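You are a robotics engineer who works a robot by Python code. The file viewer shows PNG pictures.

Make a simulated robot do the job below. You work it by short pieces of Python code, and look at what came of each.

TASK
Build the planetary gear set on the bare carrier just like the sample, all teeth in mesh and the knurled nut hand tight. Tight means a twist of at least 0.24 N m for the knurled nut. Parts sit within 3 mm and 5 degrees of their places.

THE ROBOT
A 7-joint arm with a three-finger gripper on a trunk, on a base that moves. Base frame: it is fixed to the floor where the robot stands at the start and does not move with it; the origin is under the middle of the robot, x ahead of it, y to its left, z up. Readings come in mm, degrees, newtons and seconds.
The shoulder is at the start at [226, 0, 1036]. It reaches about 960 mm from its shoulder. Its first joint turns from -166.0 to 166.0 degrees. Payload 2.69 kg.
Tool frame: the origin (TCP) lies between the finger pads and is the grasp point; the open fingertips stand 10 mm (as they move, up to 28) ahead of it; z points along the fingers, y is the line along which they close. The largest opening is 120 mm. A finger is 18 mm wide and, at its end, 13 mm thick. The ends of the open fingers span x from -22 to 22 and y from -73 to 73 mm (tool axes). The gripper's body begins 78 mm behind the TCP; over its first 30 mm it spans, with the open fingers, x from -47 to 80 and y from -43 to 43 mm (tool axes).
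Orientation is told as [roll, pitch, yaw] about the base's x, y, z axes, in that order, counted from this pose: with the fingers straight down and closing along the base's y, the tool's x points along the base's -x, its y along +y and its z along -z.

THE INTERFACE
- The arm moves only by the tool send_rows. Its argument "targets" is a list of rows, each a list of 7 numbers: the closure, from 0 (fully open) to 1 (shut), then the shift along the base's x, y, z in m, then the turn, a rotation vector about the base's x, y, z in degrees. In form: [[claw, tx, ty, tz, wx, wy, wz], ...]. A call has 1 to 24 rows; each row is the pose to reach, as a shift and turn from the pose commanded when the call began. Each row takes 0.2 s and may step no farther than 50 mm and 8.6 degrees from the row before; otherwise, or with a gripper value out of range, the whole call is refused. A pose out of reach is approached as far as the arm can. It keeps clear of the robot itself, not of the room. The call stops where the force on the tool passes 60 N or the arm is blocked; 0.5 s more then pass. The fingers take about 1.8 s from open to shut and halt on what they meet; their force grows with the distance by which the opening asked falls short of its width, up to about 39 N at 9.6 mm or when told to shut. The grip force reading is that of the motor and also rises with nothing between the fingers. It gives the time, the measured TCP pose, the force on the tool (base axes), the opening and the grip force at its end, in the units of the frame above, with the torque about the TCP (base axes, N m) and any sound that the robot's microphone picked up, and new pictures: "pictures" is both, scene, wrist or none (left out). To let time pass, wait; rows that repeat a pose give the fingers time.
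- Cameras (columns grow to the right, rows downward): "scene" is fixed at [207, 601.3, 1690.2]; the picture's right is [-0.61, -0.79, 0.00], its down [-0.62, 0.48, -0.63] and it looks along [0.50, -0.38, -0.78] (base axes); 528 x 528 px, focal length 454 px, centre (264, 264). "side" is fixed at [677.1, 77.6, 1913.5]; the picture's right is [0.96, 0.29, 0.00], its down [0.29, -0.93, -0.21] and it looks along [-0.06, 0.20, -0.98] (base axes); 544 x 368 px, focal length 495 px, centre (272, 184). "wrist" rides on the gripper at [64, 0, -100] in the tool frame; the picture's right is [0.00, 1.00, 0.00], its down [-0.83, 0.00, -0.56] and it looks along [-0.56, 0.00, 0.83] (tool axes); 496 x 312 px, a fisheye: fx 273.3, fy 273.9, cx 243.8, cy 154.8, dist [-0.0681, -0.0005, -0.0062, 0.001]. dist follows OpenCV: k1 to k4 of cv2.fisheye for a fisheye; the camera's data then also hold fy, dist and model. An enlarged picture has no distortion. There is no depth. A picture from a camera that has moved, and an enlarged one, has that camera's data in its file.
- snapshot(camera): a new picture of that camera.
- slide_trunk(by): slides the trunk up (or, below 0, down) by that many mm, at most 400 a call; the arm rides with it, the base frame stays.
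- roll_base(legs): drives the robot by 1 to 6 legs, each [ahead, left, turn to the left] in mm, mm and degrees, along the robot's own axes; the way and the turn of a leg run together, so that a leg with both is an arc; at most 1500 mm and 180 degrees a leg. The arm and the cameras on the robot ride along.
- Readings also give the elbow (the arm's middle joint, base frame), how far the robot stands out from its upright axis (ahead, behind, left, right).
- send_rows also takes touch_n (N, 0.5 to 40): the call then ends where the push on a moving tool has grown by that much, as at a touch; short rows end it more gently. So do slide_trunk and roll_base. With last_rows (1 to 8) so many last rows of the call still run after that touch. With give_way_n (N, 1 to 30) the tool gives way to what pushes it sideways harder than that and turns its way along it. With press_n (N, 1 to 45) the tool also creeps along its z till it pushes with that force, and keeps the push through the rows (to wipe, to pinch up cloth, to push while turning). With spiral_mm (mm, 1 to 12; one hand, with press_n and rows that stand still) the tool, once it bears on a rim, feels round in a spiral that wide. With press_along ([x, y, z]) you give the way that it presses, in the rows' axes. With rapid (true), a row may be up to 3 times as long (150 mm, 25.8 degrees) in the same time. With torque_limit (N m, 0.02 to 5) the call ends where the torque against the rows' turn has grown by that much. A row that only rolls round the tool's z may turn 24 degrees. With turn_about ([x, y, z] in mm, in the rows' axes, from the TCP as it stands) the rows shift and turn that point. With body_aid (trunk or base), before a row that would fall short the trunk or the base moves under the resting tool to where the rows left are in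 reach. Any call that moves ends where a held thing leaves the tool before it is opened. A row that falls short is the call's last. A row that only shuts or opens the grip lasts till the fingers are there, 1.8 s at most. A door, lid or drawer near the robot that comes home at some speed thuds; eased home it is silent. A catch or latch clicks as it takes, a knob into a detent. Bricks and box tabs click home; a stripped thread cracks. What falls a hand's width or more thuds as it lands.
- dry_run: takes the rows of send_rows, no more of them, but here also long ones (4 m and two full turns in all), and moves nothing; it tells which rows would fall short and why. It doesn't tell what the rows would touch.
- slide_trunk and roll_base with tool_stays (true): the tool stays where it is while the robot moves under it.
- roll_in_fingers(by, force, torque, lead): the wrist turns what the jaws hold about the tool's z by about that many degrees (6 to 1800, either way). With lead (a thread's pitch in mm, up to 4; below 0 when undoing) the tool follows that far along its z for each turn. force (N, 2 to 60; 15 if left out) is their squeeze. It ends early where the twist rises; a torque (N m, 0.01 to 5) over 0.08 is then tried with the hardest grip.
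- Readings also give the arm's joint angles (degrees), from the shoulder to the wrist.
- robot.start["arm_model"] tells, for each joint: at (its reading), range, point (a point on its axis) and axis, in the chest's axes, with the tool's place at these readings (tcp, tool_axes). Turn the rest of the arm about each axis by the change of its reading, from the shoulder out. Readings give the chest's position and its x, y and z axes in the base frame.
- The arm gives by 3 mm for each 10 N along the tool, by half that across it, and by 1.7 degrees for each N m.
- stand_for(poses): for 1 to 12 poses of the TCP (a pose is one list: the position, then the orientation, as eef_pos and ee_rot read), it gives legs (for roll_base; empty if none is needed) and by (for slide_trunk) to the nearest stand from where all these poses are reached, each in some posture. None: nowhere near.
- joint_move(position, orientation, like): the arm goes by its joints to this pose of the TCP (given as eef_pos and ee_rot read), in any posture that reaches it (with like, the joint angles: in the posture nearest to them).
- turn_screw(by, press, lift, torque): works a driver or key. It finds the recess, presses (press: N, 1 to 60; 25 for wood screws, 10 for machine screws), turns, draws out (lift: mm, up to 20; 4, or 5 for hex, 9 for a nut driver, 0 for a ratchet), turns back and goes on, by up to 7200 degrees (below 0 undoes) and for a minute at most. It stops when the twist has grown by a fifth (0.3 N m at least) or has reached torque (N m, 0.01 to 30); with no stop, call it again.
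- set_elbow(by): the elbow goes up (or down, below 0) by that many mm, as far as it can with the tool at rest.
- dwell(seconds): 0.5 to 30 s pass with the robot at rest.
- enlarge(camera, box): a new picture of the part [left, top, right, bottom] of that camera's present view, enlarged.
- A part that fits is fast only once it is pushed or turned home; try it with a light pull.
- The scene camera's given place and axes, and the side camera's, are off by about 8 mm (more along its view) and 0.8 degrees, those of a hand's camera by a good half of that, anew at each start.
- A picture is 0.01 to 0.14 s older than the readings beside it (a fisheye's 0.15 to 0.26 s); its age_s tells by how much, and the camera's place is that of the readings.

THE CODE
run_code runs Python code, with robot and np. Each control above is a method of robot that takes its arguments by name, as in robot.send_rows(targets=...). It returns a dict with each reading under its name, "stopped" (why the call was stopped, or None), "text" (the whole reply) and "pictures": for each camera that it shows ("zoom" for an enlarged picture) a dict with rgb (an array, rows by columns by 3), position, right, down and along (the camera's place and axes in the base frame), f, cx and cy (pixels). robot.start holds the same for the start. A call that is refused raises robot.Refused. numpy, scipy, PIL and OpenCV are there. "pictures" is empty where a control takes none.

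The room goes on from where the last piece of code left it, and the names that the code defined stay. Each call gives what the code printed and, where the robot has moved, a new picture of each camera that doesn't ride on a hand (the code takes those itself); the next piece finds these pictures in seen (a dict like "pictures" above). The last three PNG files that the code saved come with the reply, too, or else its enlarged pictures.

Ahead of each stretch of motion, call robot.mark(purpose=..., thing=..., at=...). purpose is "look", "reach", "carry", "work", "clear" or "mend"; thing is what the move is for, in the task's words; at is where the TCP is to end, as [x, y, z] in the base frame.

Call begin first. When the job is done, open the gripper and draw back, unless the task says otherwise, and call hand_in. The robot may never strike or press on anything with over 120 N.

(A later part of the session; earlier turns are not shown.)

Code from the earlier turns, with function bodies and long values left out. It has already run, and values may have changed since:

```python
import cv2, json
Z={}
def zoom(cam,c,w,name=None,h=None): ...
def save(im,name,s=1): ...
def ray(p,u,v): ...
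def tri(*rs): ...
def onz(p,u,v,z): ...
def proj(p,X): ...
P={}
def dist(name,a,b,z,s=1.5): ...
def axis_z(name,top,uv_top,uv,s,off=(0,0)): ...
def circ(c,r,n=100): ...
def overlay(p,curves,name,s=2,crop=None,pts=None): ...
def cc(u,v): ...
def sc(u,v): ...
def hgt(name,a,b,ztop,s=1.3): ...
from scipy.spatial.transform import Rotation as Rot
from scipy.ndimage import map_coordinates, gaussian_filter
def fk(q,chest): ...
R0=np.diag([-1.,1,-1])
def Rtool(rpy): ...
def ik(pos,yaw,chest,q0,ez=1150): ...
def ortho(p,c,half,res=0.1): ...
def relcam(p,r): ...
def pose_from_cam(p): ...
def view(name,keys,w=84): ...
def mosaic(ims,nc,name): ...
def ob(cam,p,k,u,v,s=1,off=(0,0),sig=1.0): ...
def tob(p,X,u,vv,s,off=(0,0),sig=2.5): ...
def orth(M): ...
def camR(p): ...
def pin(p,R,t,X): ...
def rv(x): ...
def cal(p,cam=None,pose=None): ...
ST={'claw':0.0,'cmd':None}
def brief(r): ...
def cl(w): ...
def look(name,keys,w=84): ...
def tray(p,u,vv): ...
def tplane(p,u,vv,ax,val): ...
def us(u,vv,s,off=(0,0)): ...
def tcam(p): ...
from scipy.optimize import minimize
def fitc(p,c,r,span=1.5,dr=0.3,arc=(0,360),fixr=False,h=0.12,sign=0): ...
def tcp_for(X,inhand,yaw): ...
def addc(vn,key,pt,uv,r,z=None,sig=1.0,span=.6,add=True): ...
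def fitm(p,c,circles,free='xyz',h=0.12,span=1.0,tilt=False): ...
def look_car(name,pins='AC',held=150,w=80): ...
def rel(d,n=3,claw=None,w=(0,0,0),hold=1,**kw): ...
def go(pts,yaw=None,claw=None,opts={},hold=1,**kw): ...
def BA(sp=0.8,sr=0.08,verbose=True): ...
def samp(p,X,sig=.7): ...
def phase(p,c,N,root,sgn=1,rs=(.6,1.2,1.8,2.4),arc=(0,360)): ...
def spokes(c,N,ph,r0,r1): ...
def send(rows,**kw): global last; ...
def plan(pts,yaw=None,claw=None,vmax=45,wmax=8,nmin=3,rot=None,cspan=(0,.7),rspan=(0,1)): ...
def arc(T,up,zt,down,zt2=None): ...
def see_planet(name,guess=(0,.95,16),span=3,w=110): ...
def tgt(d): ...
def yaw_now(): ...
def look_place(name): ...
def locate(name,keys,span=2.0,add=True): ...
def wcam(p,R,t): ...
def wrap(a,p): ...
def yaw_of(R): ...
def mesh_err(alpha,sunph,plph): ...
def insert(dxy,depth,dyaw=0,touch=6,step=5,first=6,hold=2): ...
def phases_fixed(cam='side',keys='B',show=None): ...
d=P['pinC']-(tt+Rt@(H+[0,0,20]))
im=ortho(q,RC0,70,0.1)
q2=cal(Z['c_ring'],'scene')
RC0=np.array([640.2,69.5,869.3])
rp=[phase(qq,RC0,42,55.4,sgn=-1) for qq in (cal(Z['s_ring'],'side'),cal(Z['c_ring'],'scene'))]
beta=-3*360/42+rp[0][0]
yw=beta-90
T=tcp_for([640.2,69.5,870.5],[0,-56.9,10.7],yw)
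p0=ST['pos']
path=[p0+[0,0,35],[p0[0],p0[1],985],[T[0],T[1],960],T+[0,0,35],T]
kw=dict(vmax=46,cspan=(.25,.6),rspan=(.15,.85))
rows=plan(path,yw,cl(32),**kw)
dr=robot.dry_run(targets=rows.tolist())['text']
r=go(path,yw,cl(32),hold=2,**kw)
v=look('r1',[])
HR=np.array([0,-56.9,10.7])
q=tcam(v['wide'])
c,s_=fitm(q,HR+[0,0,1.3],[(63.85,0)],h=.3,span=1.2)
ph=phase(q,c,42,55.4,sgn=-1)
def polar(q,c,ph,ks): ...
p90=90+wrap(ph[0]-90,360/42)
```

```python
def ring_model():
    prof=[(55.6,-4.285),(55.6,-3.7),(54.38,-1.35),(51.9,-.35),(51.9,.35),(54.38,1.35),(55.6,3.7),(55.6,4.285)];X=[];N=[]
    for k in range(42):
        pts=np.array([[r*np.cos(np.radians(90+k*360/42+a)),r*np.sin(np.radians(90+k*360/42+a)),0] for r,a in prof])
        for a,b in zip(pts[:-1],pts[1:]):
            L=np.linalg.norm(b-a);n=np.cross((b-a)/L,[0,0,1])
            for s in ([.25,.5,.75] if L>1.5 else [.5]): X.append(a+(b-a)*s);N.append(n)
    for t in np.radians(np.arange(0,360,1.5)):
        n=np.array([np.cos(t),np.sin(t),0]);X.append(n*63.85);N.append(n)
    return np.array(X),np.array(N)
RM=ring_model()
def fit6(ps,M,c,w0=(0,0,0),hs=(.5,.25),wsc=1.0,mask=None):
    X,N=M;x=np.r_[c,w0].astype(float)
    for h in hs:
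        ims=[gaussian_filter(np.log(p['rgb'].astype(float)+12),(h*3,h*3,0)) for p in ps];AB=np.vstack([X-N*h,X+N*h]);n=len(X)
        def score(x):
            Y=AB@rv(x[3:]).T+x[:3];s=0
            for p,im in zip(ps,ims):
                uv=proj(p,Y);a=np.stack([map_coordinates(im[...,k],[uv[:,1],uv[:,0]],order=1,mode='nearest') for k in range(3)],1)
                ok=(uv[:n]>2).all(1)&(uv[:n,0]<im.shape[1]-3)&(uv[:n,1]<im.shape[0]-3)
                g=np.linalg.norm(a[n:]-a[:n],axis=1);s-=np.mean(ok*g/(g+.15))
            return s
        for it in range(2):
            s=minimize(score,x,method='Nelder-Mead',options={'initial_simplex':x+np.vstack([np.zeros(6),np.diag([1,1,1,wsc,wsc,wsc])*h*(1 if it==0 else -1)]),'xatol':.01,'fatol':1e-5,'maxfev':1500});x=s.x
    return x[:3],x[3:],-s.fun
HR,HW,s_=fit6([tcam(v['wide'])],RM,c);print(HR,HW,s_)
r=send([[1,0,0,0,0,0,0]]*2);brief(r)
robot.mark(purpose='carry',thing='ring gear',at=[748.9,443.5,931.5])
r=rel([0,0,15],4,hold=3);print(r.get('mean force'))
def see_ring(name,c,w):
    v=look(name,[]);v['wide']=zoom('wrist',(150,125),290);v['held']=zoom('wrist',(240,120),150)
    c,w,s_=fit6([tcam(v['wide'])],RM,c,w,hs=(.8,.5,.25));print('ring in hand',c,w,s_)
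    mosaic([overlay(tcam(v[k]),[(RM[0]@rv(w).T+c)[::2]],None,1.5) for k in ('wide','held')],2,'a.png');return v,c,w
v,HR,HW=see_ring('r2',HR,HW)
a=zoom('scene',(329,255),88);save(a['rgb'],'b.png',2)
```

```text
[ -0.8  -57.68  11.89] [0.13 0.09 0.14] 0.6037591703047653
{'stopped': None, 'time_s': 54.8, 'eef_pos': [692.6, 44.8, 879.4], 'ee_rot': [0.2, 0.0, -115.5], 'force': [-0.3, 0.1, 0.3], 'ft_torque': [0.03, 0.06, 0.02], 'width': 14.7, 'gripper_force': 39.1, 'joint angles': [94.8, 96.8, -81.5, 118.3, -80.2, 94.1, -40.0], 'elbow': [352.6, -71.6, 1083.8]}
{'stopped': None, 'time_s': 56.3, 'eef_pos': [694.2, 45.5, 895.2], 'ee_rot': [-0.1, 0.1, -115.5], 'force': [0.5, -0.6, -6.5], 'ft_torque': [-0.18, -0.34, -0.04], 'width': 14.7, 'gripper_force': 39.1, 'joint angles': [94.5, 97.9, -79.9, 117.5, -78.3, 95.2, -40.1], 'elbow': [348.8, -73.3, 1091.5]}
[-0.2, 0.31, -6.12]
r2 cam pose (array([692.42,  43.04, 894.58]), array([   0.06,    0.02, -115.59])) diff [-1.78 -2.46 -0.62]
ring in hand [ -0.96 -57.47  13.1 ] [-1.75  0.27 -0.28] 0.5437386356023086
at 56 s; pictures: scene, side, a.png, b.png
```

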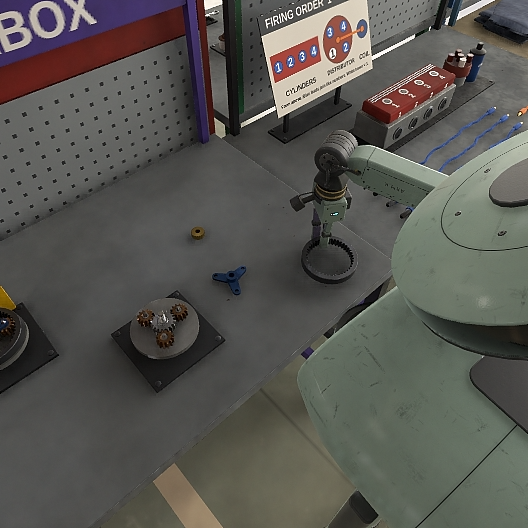

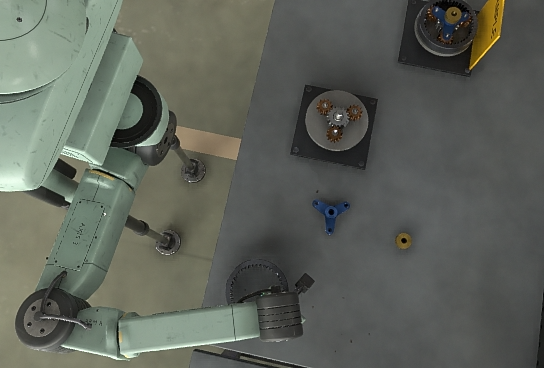

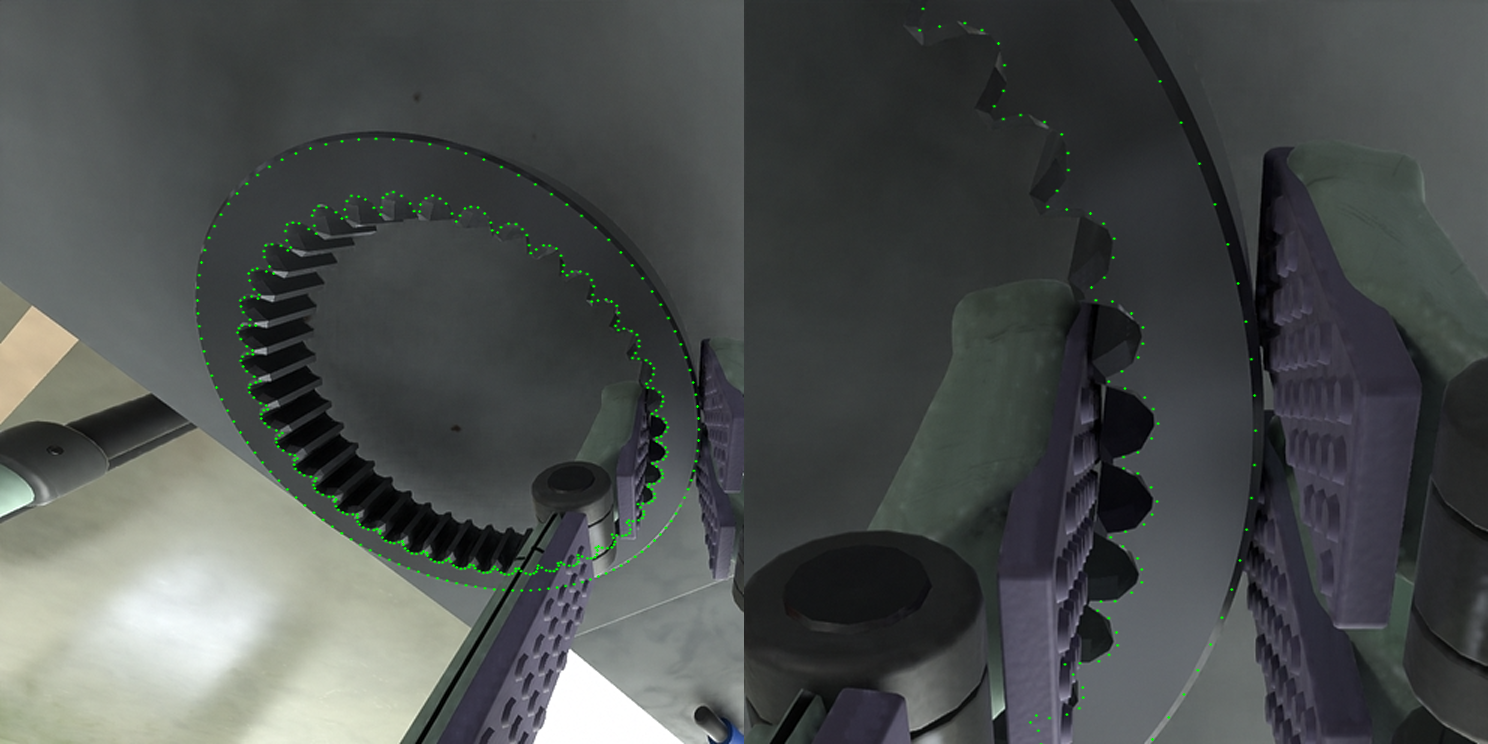

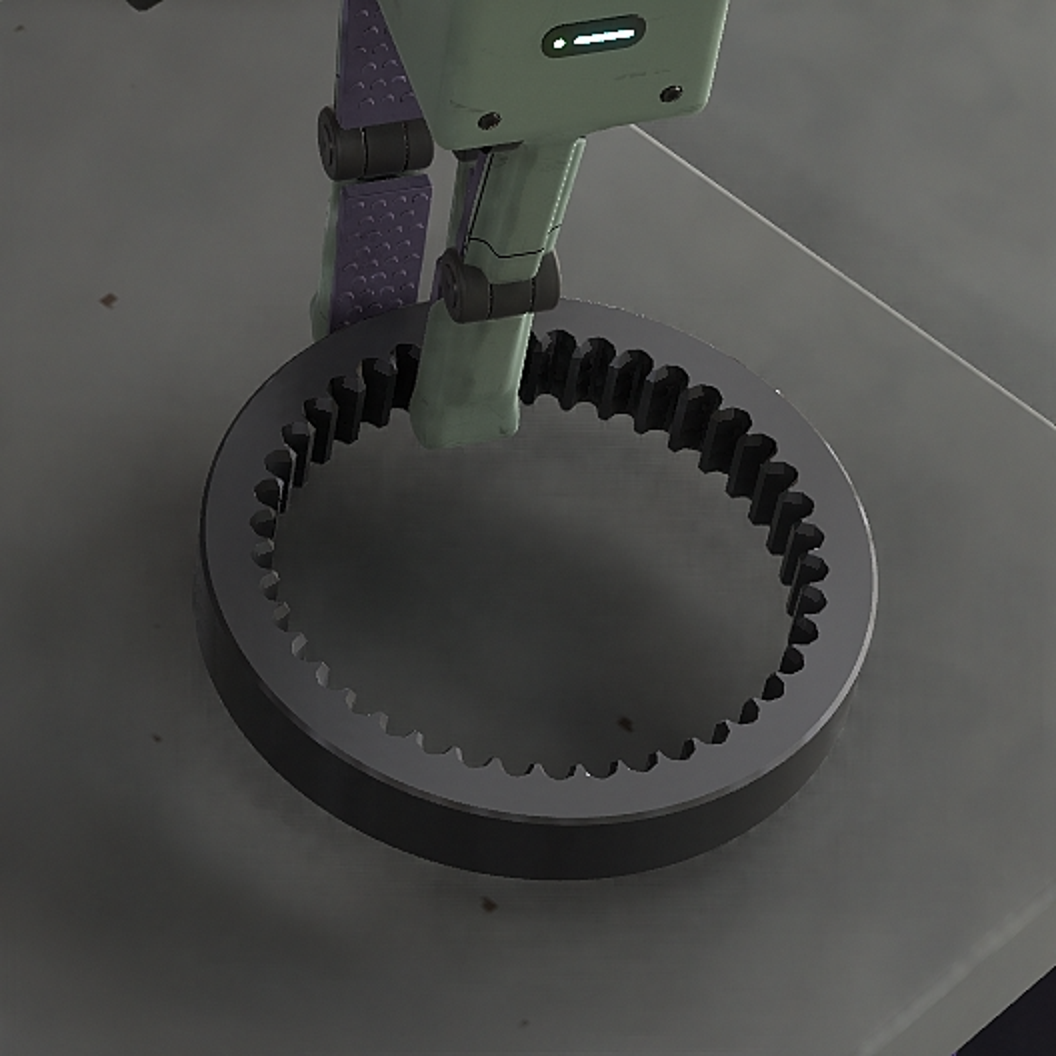

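```python
def tool_for(X,yaw,c,w):
    R=Rtool([0,0,yaw])@rv(w).T;return np.array(X)-R@c,Rot.from_matrix(R@R0).as_euler('xyz',degrees=True)
T,rot=tool_for(np.r_[P['stud'][:2],935+20],-115.03,HR,HW);print(T,rot)
p0=ST['pos'];path=[p0+[0,0,45],[715,230,1000],[T[0],T[1]-40,998],[T[0],T[1],997],T+[0,0,15],T]
kw=dict(vmax=34,rot=rot,rspan=(.05,.8))
rows=plan(path,**kw);print(rows[:,1:4]*1000+ST['pos']);dr=robot.dry_run(targets=rows.tolist())['text'];print(dr)
assert dr.startswith('every row')
r=go(path,hold=2,**kw)
v,HR,HW=see_ring('r3',HR,HW)
a=zoom('scene',(162,316),100);save(a['rgb'],'c.png',2)
```

```text
[750.03 443.8  966.34] [  -1.75   -0.28 -115.3 ]
[[691.52  45.06 900.07]
 [691.84  47.6  911.15]
 [693.04  56.99 926.71]
 [695.33  75.08 942.51]
 [698.5  100.01 956.37]
 [702.21 129.27 967.91]
 [706.27 160.44 977.46]
 [710.75 192.03 985.41]
 [715.69 223.94 991.64]
 [721.08 256.07 996.05]
 [726.94 288.33 998.51]
 [733.26 320.6  998.96]
 [739.55 352.85 998.57]
 [745.15 384.03 998.17]
 [749.26 412.46 997.73]
 [750.03 436.5  995.96]
 [750.03 443.8  981.62]
 [750.03 443.8  970.21]
 [750.03 443.8  966.34]]
every row is in reach
{'stopped': None, 'time_s': 60.6, 'eef_pos': [750.7, 445.2, 967.0], 'ee_rot': [-1.5, -0.2, -115.5], 'force': [0.5, 0.0, -6.9], 'ft_torque': [-0.17, -0.38, 0.01], 'width': 14.7, 'gripper_force': 39.3, 'joint angles': [38.6, 110.8, -79.0, 110.2, -65.3, 92.4, 9.9], 'elbow': [629.0, 107.6, 1174.3]}
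r3 cam pose (array([749.51, 443.49, 966.26]), array([  -1.44,   -0.15, -115.56])) diff [-1.19 -1.71 -0.74]
ring in hand [ -0.87 -57.93  13.7 ] [-1.88  0.24  0.08] 0.5445444000484887
at 61 s; pictures: scene, side, a.png, c.png
```

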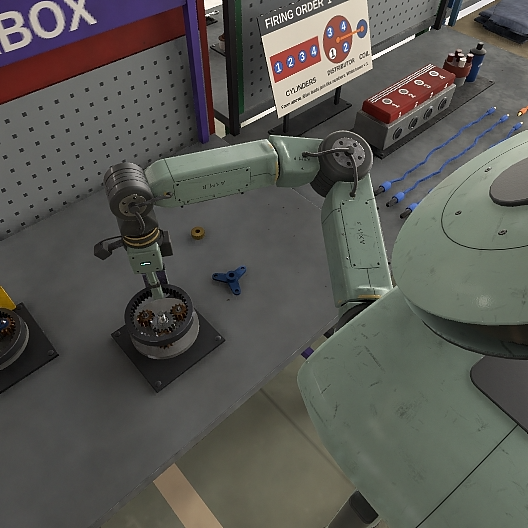

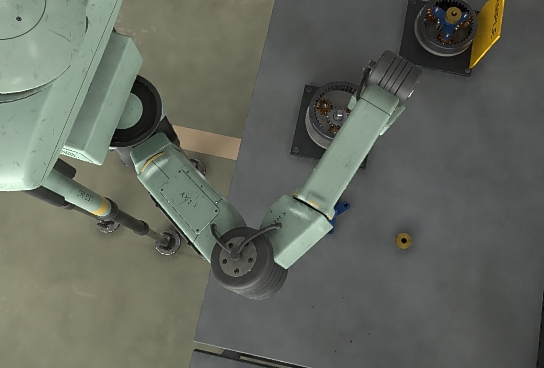

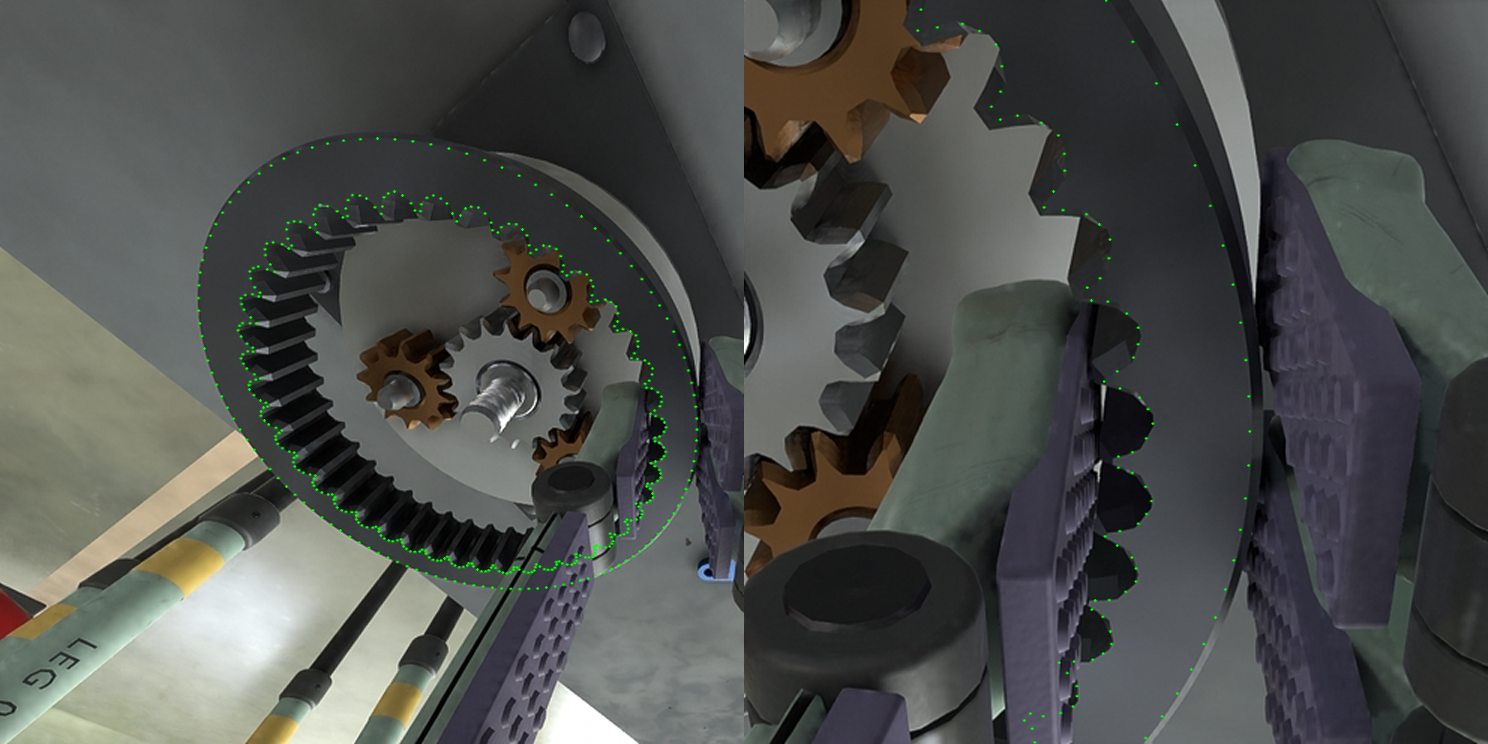

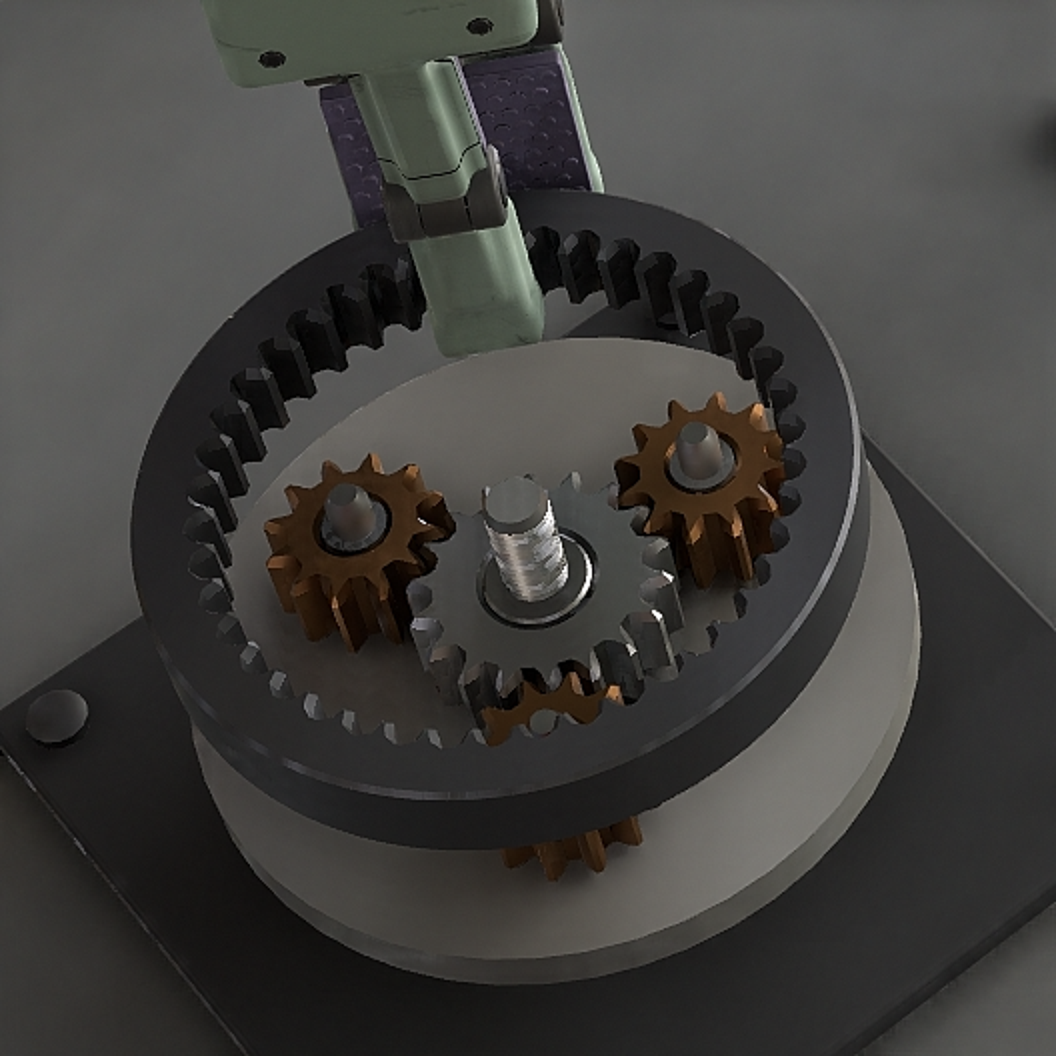

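```python
RT=(RM[0][:-240],RM[1][:-240])
def ring_fine(v,c,w):
    v['za']=zoom('wrist',(165,60),150);v['zb']=zoom('wrist',(85,130),150)
    c,w,s_=fit6([tcam(v[k]) for k in ('wide','held','za','zb')],RT,c,w,hs=(.3,.18));print('ring fine',c,w,s_);return c,w
HR,HW=ring_fine(v,HR,HW)
Rt,tt=locate('r3',['stud','pinA','pinB'],span=2.5)
def ring_world(Rt,tt,c,w):
    Rr=Rt@rv(w);e=Rot.from_matrix(Rr@R0).as_euler('xyz',degrees=True);top=tt+Rt@c;bot=top+Rr@[0,0,20]
    print('ring top',top,'bottom',bot,'off',P['stud'][:2]-bot[:2],'rpy',e);return Rr,top,bot
Rr,top,bot=ring_world(Rt,tt,HR,HW)
q=cal(a,'scene');M=(RT[0]@Rtool([0,0,-115.03]).T,RT[1]@Rtool([0,0,-115.03]).T)
print('scene fit',fit6([q],M,top,hs=(.4,.25)))
overlay(q,[(RM[0]@Rr.T+top)[::2],circ(P['stud'],5,20)],'a.png',2.5);
```

```text
ring fine [ -0.89 -57.91  13.74] [-1.89  0.18  0.11] 1.1618567716810033
stud [-1.17 -1.12  0.  ] 4.98 0.58
pinA [-1.22 -0.99  0.  ] 2.53 0.65
pinB [-1.1  -1.02  0.  ] 2.52 0.81
tool - cmd [ 0.96  1.01 -0.31 -0.  ] res [-0.32 -0.22  0.15  0.36  0.23 -0.07]
ring top [698.05 469.1  953.75] bottom [698.2  469.04 933.75] off [-0.89 -1.44] rpy [   0.45    0.03 -115.67]
scene fit (array([697.85, 469.11, 954.48]), array([-0.17, -0.12, -0.51]), np.float64(0.620661854404338))
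at 61 s; pictures: b.png, a.png
```

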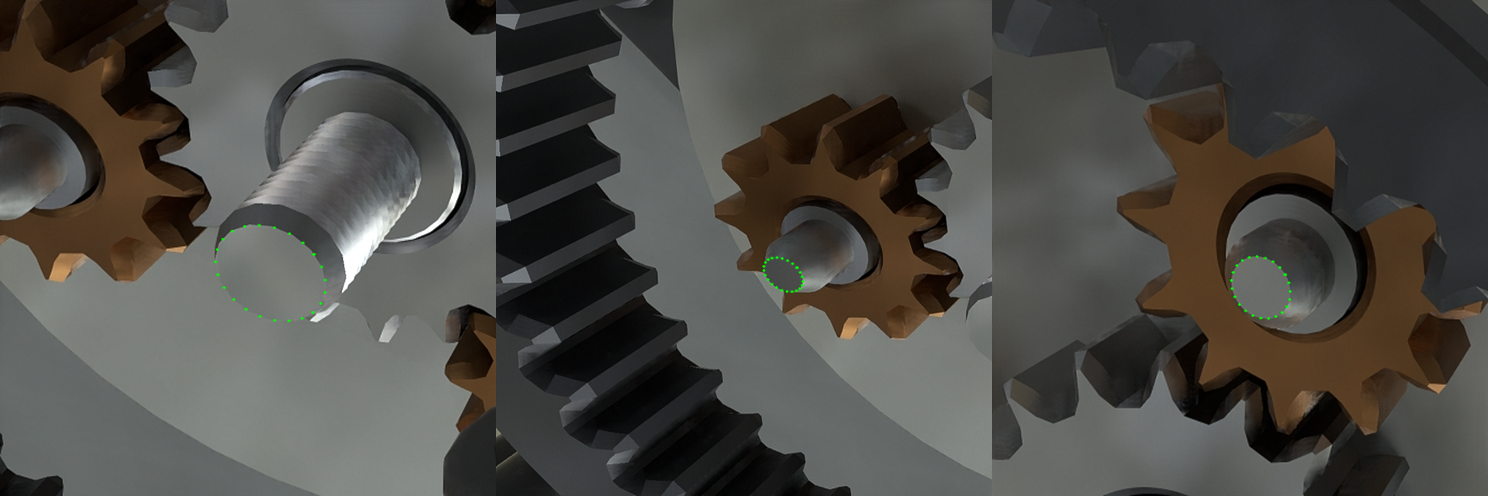

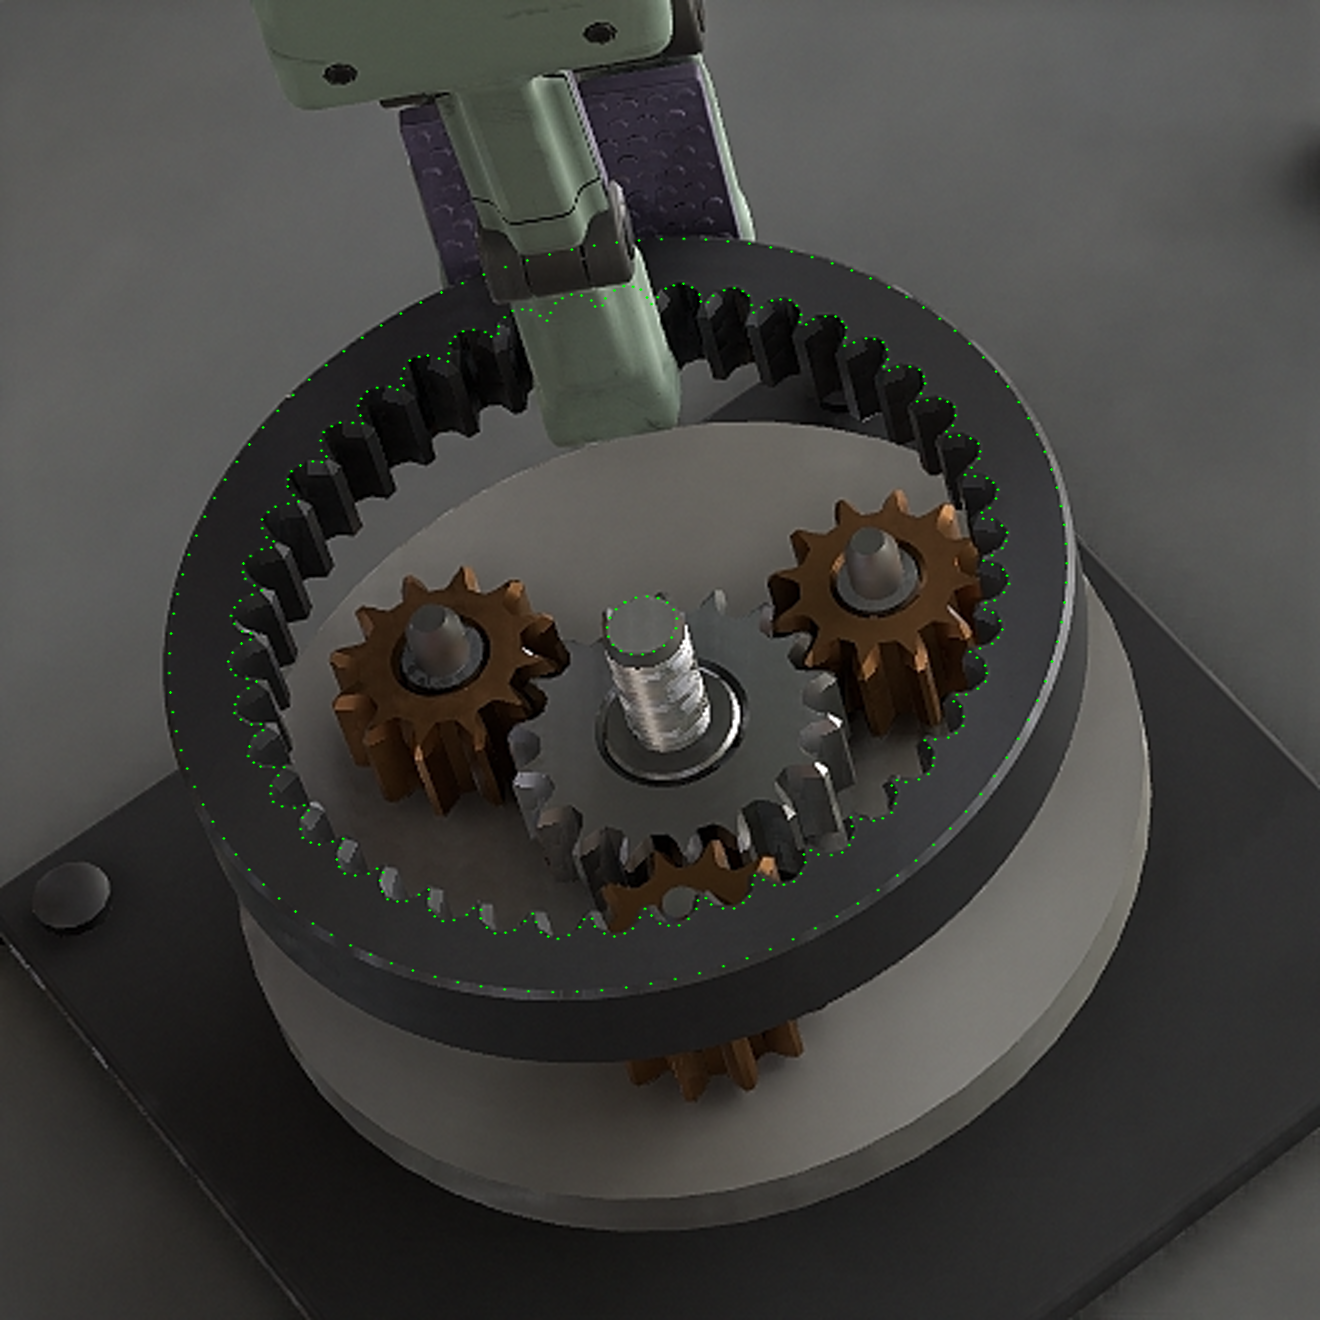

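```python
def corr(Rr,bot,tt,Xdes,yawdes,tiltgain=.8):
    w=np.degrees(Rot.from_matrix(Rtool([0,0,yawdes])@Rr.T).as_rotvec())*[tiltgain,tiltgain,1]
    return np.array(Xdes)-(tt+rv(w)@(bot-tt)),w
d,w=corr(Rr,bot,tt,np.r_[P['stud'][:2]+[.1,0],922.5],-115.08);print(d,w)
r=rel(d,3,w=w,hold=3)
v=look('r4',[]);v['wide']=zoom('wrist',(150,125),290);v['held']=zoom('wrist',(240,120),150)
HR,HW=ring_fine(v,HR,HW)
Rt,tt=locate('r4',['stud','pinA','pinB'],span=2.5)
Rr,top,bot=ring_world(Rt,tt,HR,HW)
a=zoom('scene',(163,320),100);q=cal(a,'scene');print('scene fit',fit6([q],M,top,hs=(.4,.25)))
overlay(q,[],'a.png',2.5);
```

```text
[ -0.36  -0.97 -11.62] [0.13 0.34 0.59]
{'stopped': None, 'time_s': 61.9, 'eef_pos': [749.2, 443.0, 953.6], 'ee_rot': [-2.0, -0.2, -115.0], 'force': [0.3, 0.5, -7.2], 'ft_torque': [-0.15, -0.38, -0.01], 'width': 14.7, 'gripper_force': 38.7, 'joint angles': [39.0, 109.8, -79.9, 111.1, -66.0, 91.6, 9.4], 'elbow': [629.9, 103.4, 1164.2]}
r4 cam pose (array([749.83, 442.45, 953.88]), array([  -2.11,   -0.07, -115.07])) diff [ 0.63 -0.55  0.28]
ring fine [ -0.92 -57.93  13.79] [-1.86  0.17  0.11] 1.1652978066939743
stud [-0.58  0.07  0.  ] 4.95 0.65
pinA [-0.72  0.11  0.  ] 2.53 0.66
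pinB [-0.6   0.06  0.  ] 2.53 0.8
tool - cmd [ 0.56 -0.07 -0.09  0.01] res [-0.36  0.3   0.54 -0.1   0.03 -0.23]
ring top [696.94 466.64 942.98] bottom [696.88 466.71 922.98] off [0.43 0.89] rpy [  -0.25    0.1  -115.17]
scene fit (array([699.14, 466.  , 940.1 ]), array([-0.23, -0.04, -0.22]), np.float64(0.6136430867228377))
at 62 s; pictures: scene, side, b.png, a.png
```

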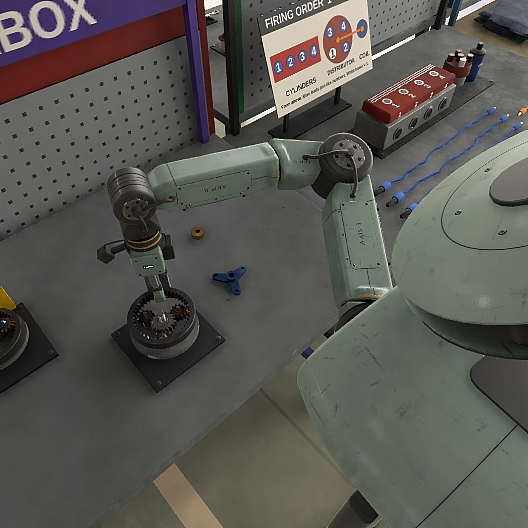

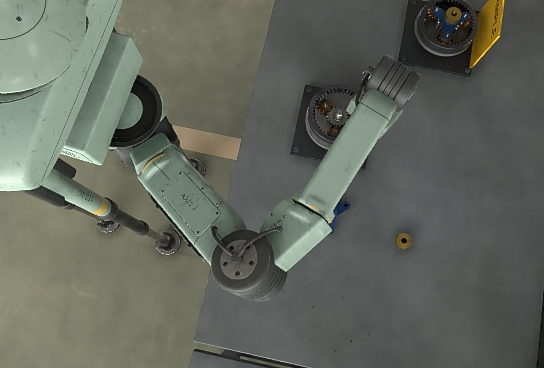

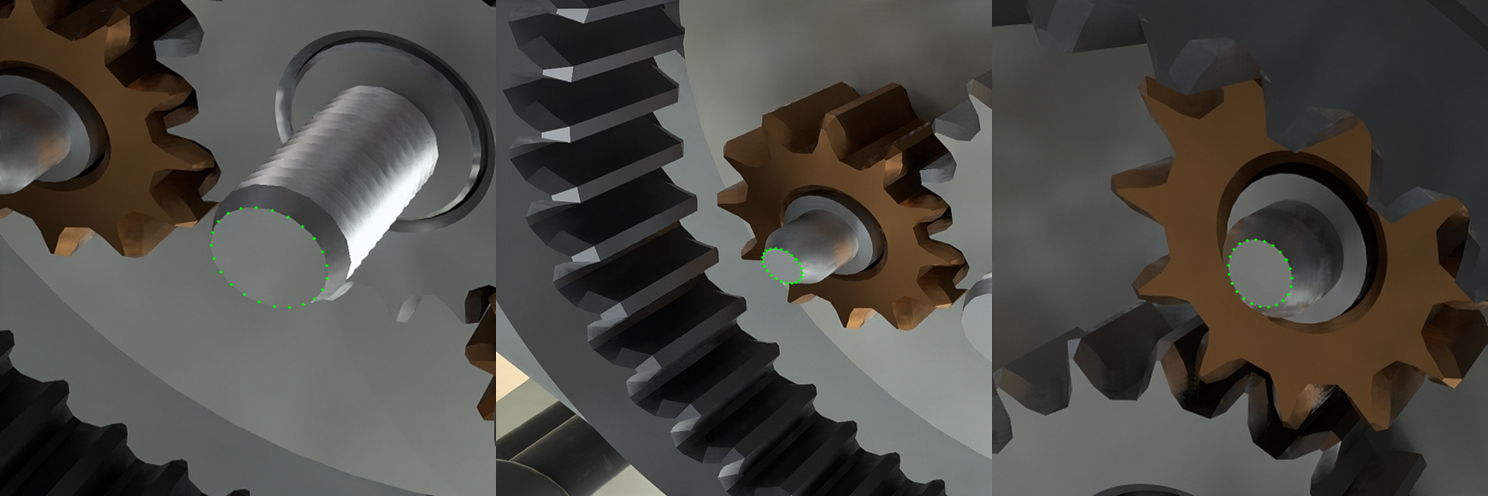

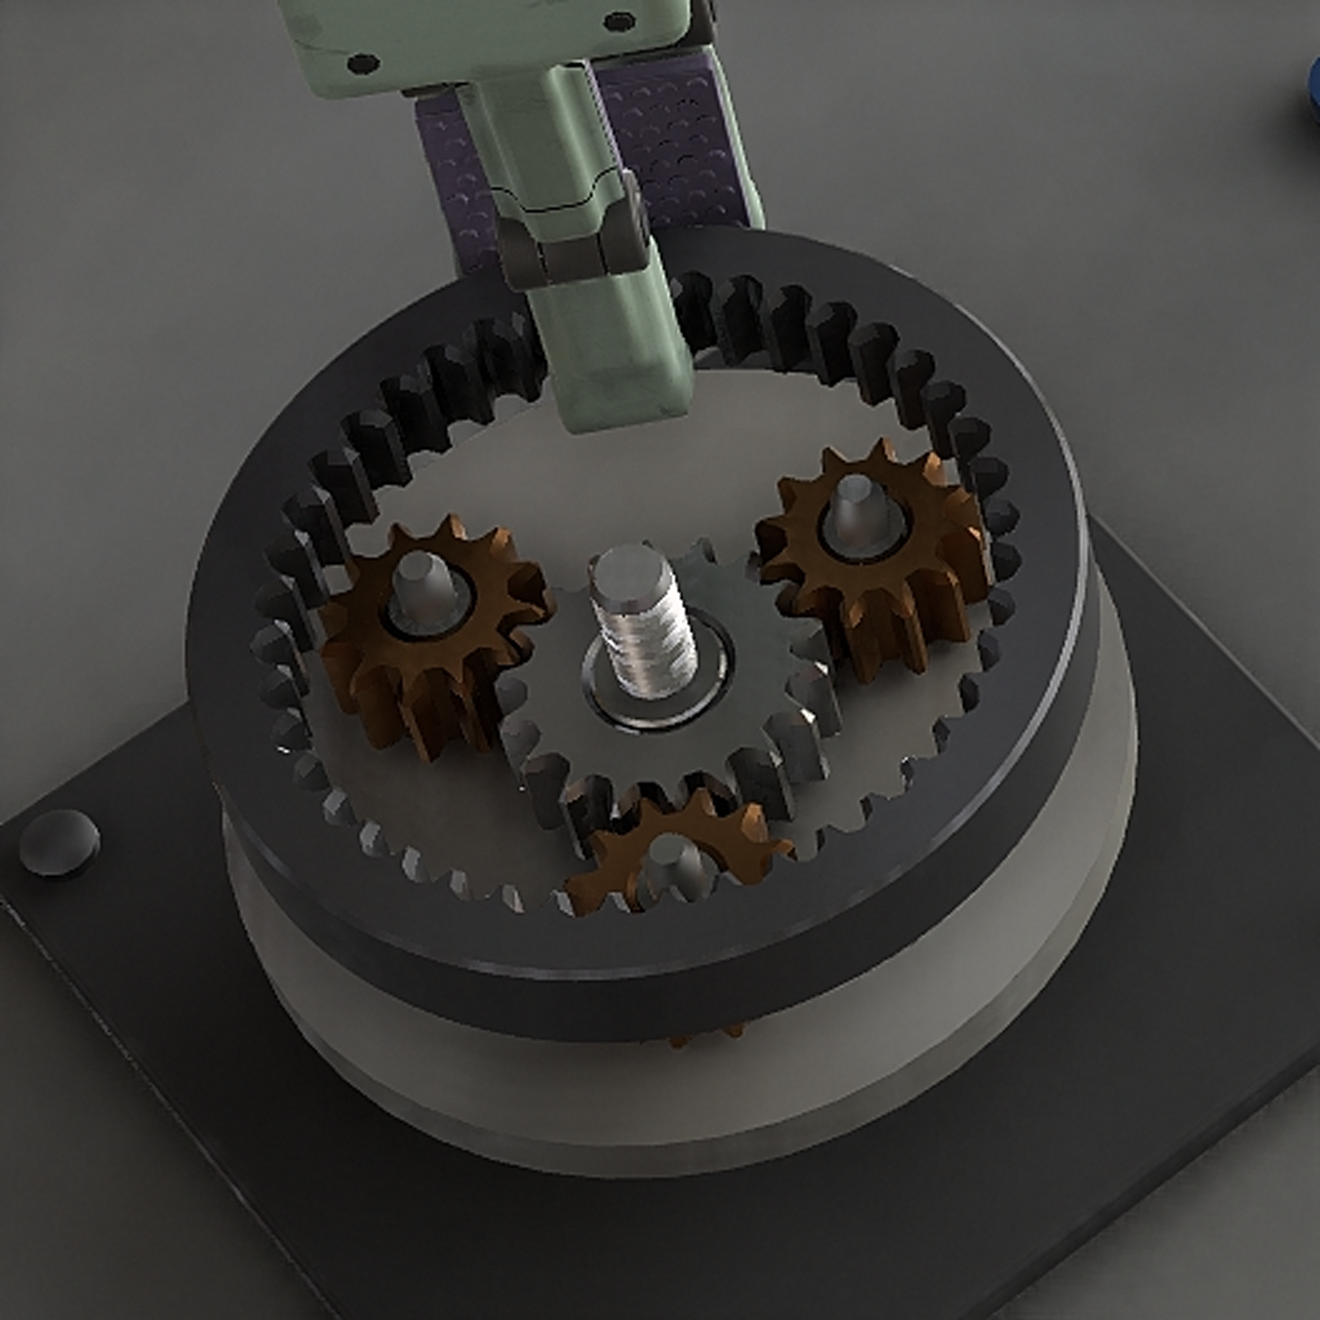

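```python
r=insert([.35,.8],23.6,0,touch=7,step=4,first=2.5,hold=3)
v=look('r5',[]);v['wide']=zoom('wrist',(150,125),290);v['held']=zoom('wrist',(240,120),150)
c_,w_,s_=fit6([tcam(v['wide'])],RT,HR,HW,hs=(.6,.3));HR2,HW2=ring_fine(v,c_,w_)
Rt,tt=locate('r5',['stud','pinA','pinB'],span=2.5)
Rr,top,bot=ring_world(Rt,tt,HR2,HW2)
a=zoom('scene',(164,324),100);q=cal(a,'scene');overlay(q,[],'a.png',2.5);save(v['wide']['rgb'],'c.png',2.5)
```

```text
{'stopped': None, 'time_s': 64.3, 'eef_pos': [751.3, 441.9, 931.4], 'ee_rot': [-2.0, -0.2, -115.0], 'force': [-0.1, -0.2, -5.8], 'ft_torque': [-0.17, -0.35, 0.03], 'width': 14.7, 'gripper_force': 39.0, 'joint angles': [38.8, 108.3, -82.2, 112.4, -68.3, 89.7, 9.9], 'elbow': [631.4, 100.2, 1153.6]}
[-0.44, -0.05, -5.41]
r5 cam pose (array([749.99, 441.28, 930.  ]), array([  -1.97,   -0.17, -115.04])) diff [-1.31 -0.62 -1.4 ]
ring fine [ -1.07 -57.78  13.89] [-1.98  0.25 -0.16] 1.259465652028474
stud [-0.62  0.71  0.  ] 4.98 0.83
pinA [-0.57  0.65  0.  ] 2.53 0.77
pinB [-0.75  0.67  0.  ] 2.51 0.81
tool - cmd [ 0.83 -0.66  0.2  -0.02] res [-0.07 -0.06 -0.12  0.01  0.15  0.06]
ring top [697.64 466.62 919.43] bottom [697.66 466.65 899.43] off [-0.35  0.95] rpy [   0.01    0.09 -114.9 ]
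at 64 s; pictures: scene, side, b.png, a.png, c.png
```

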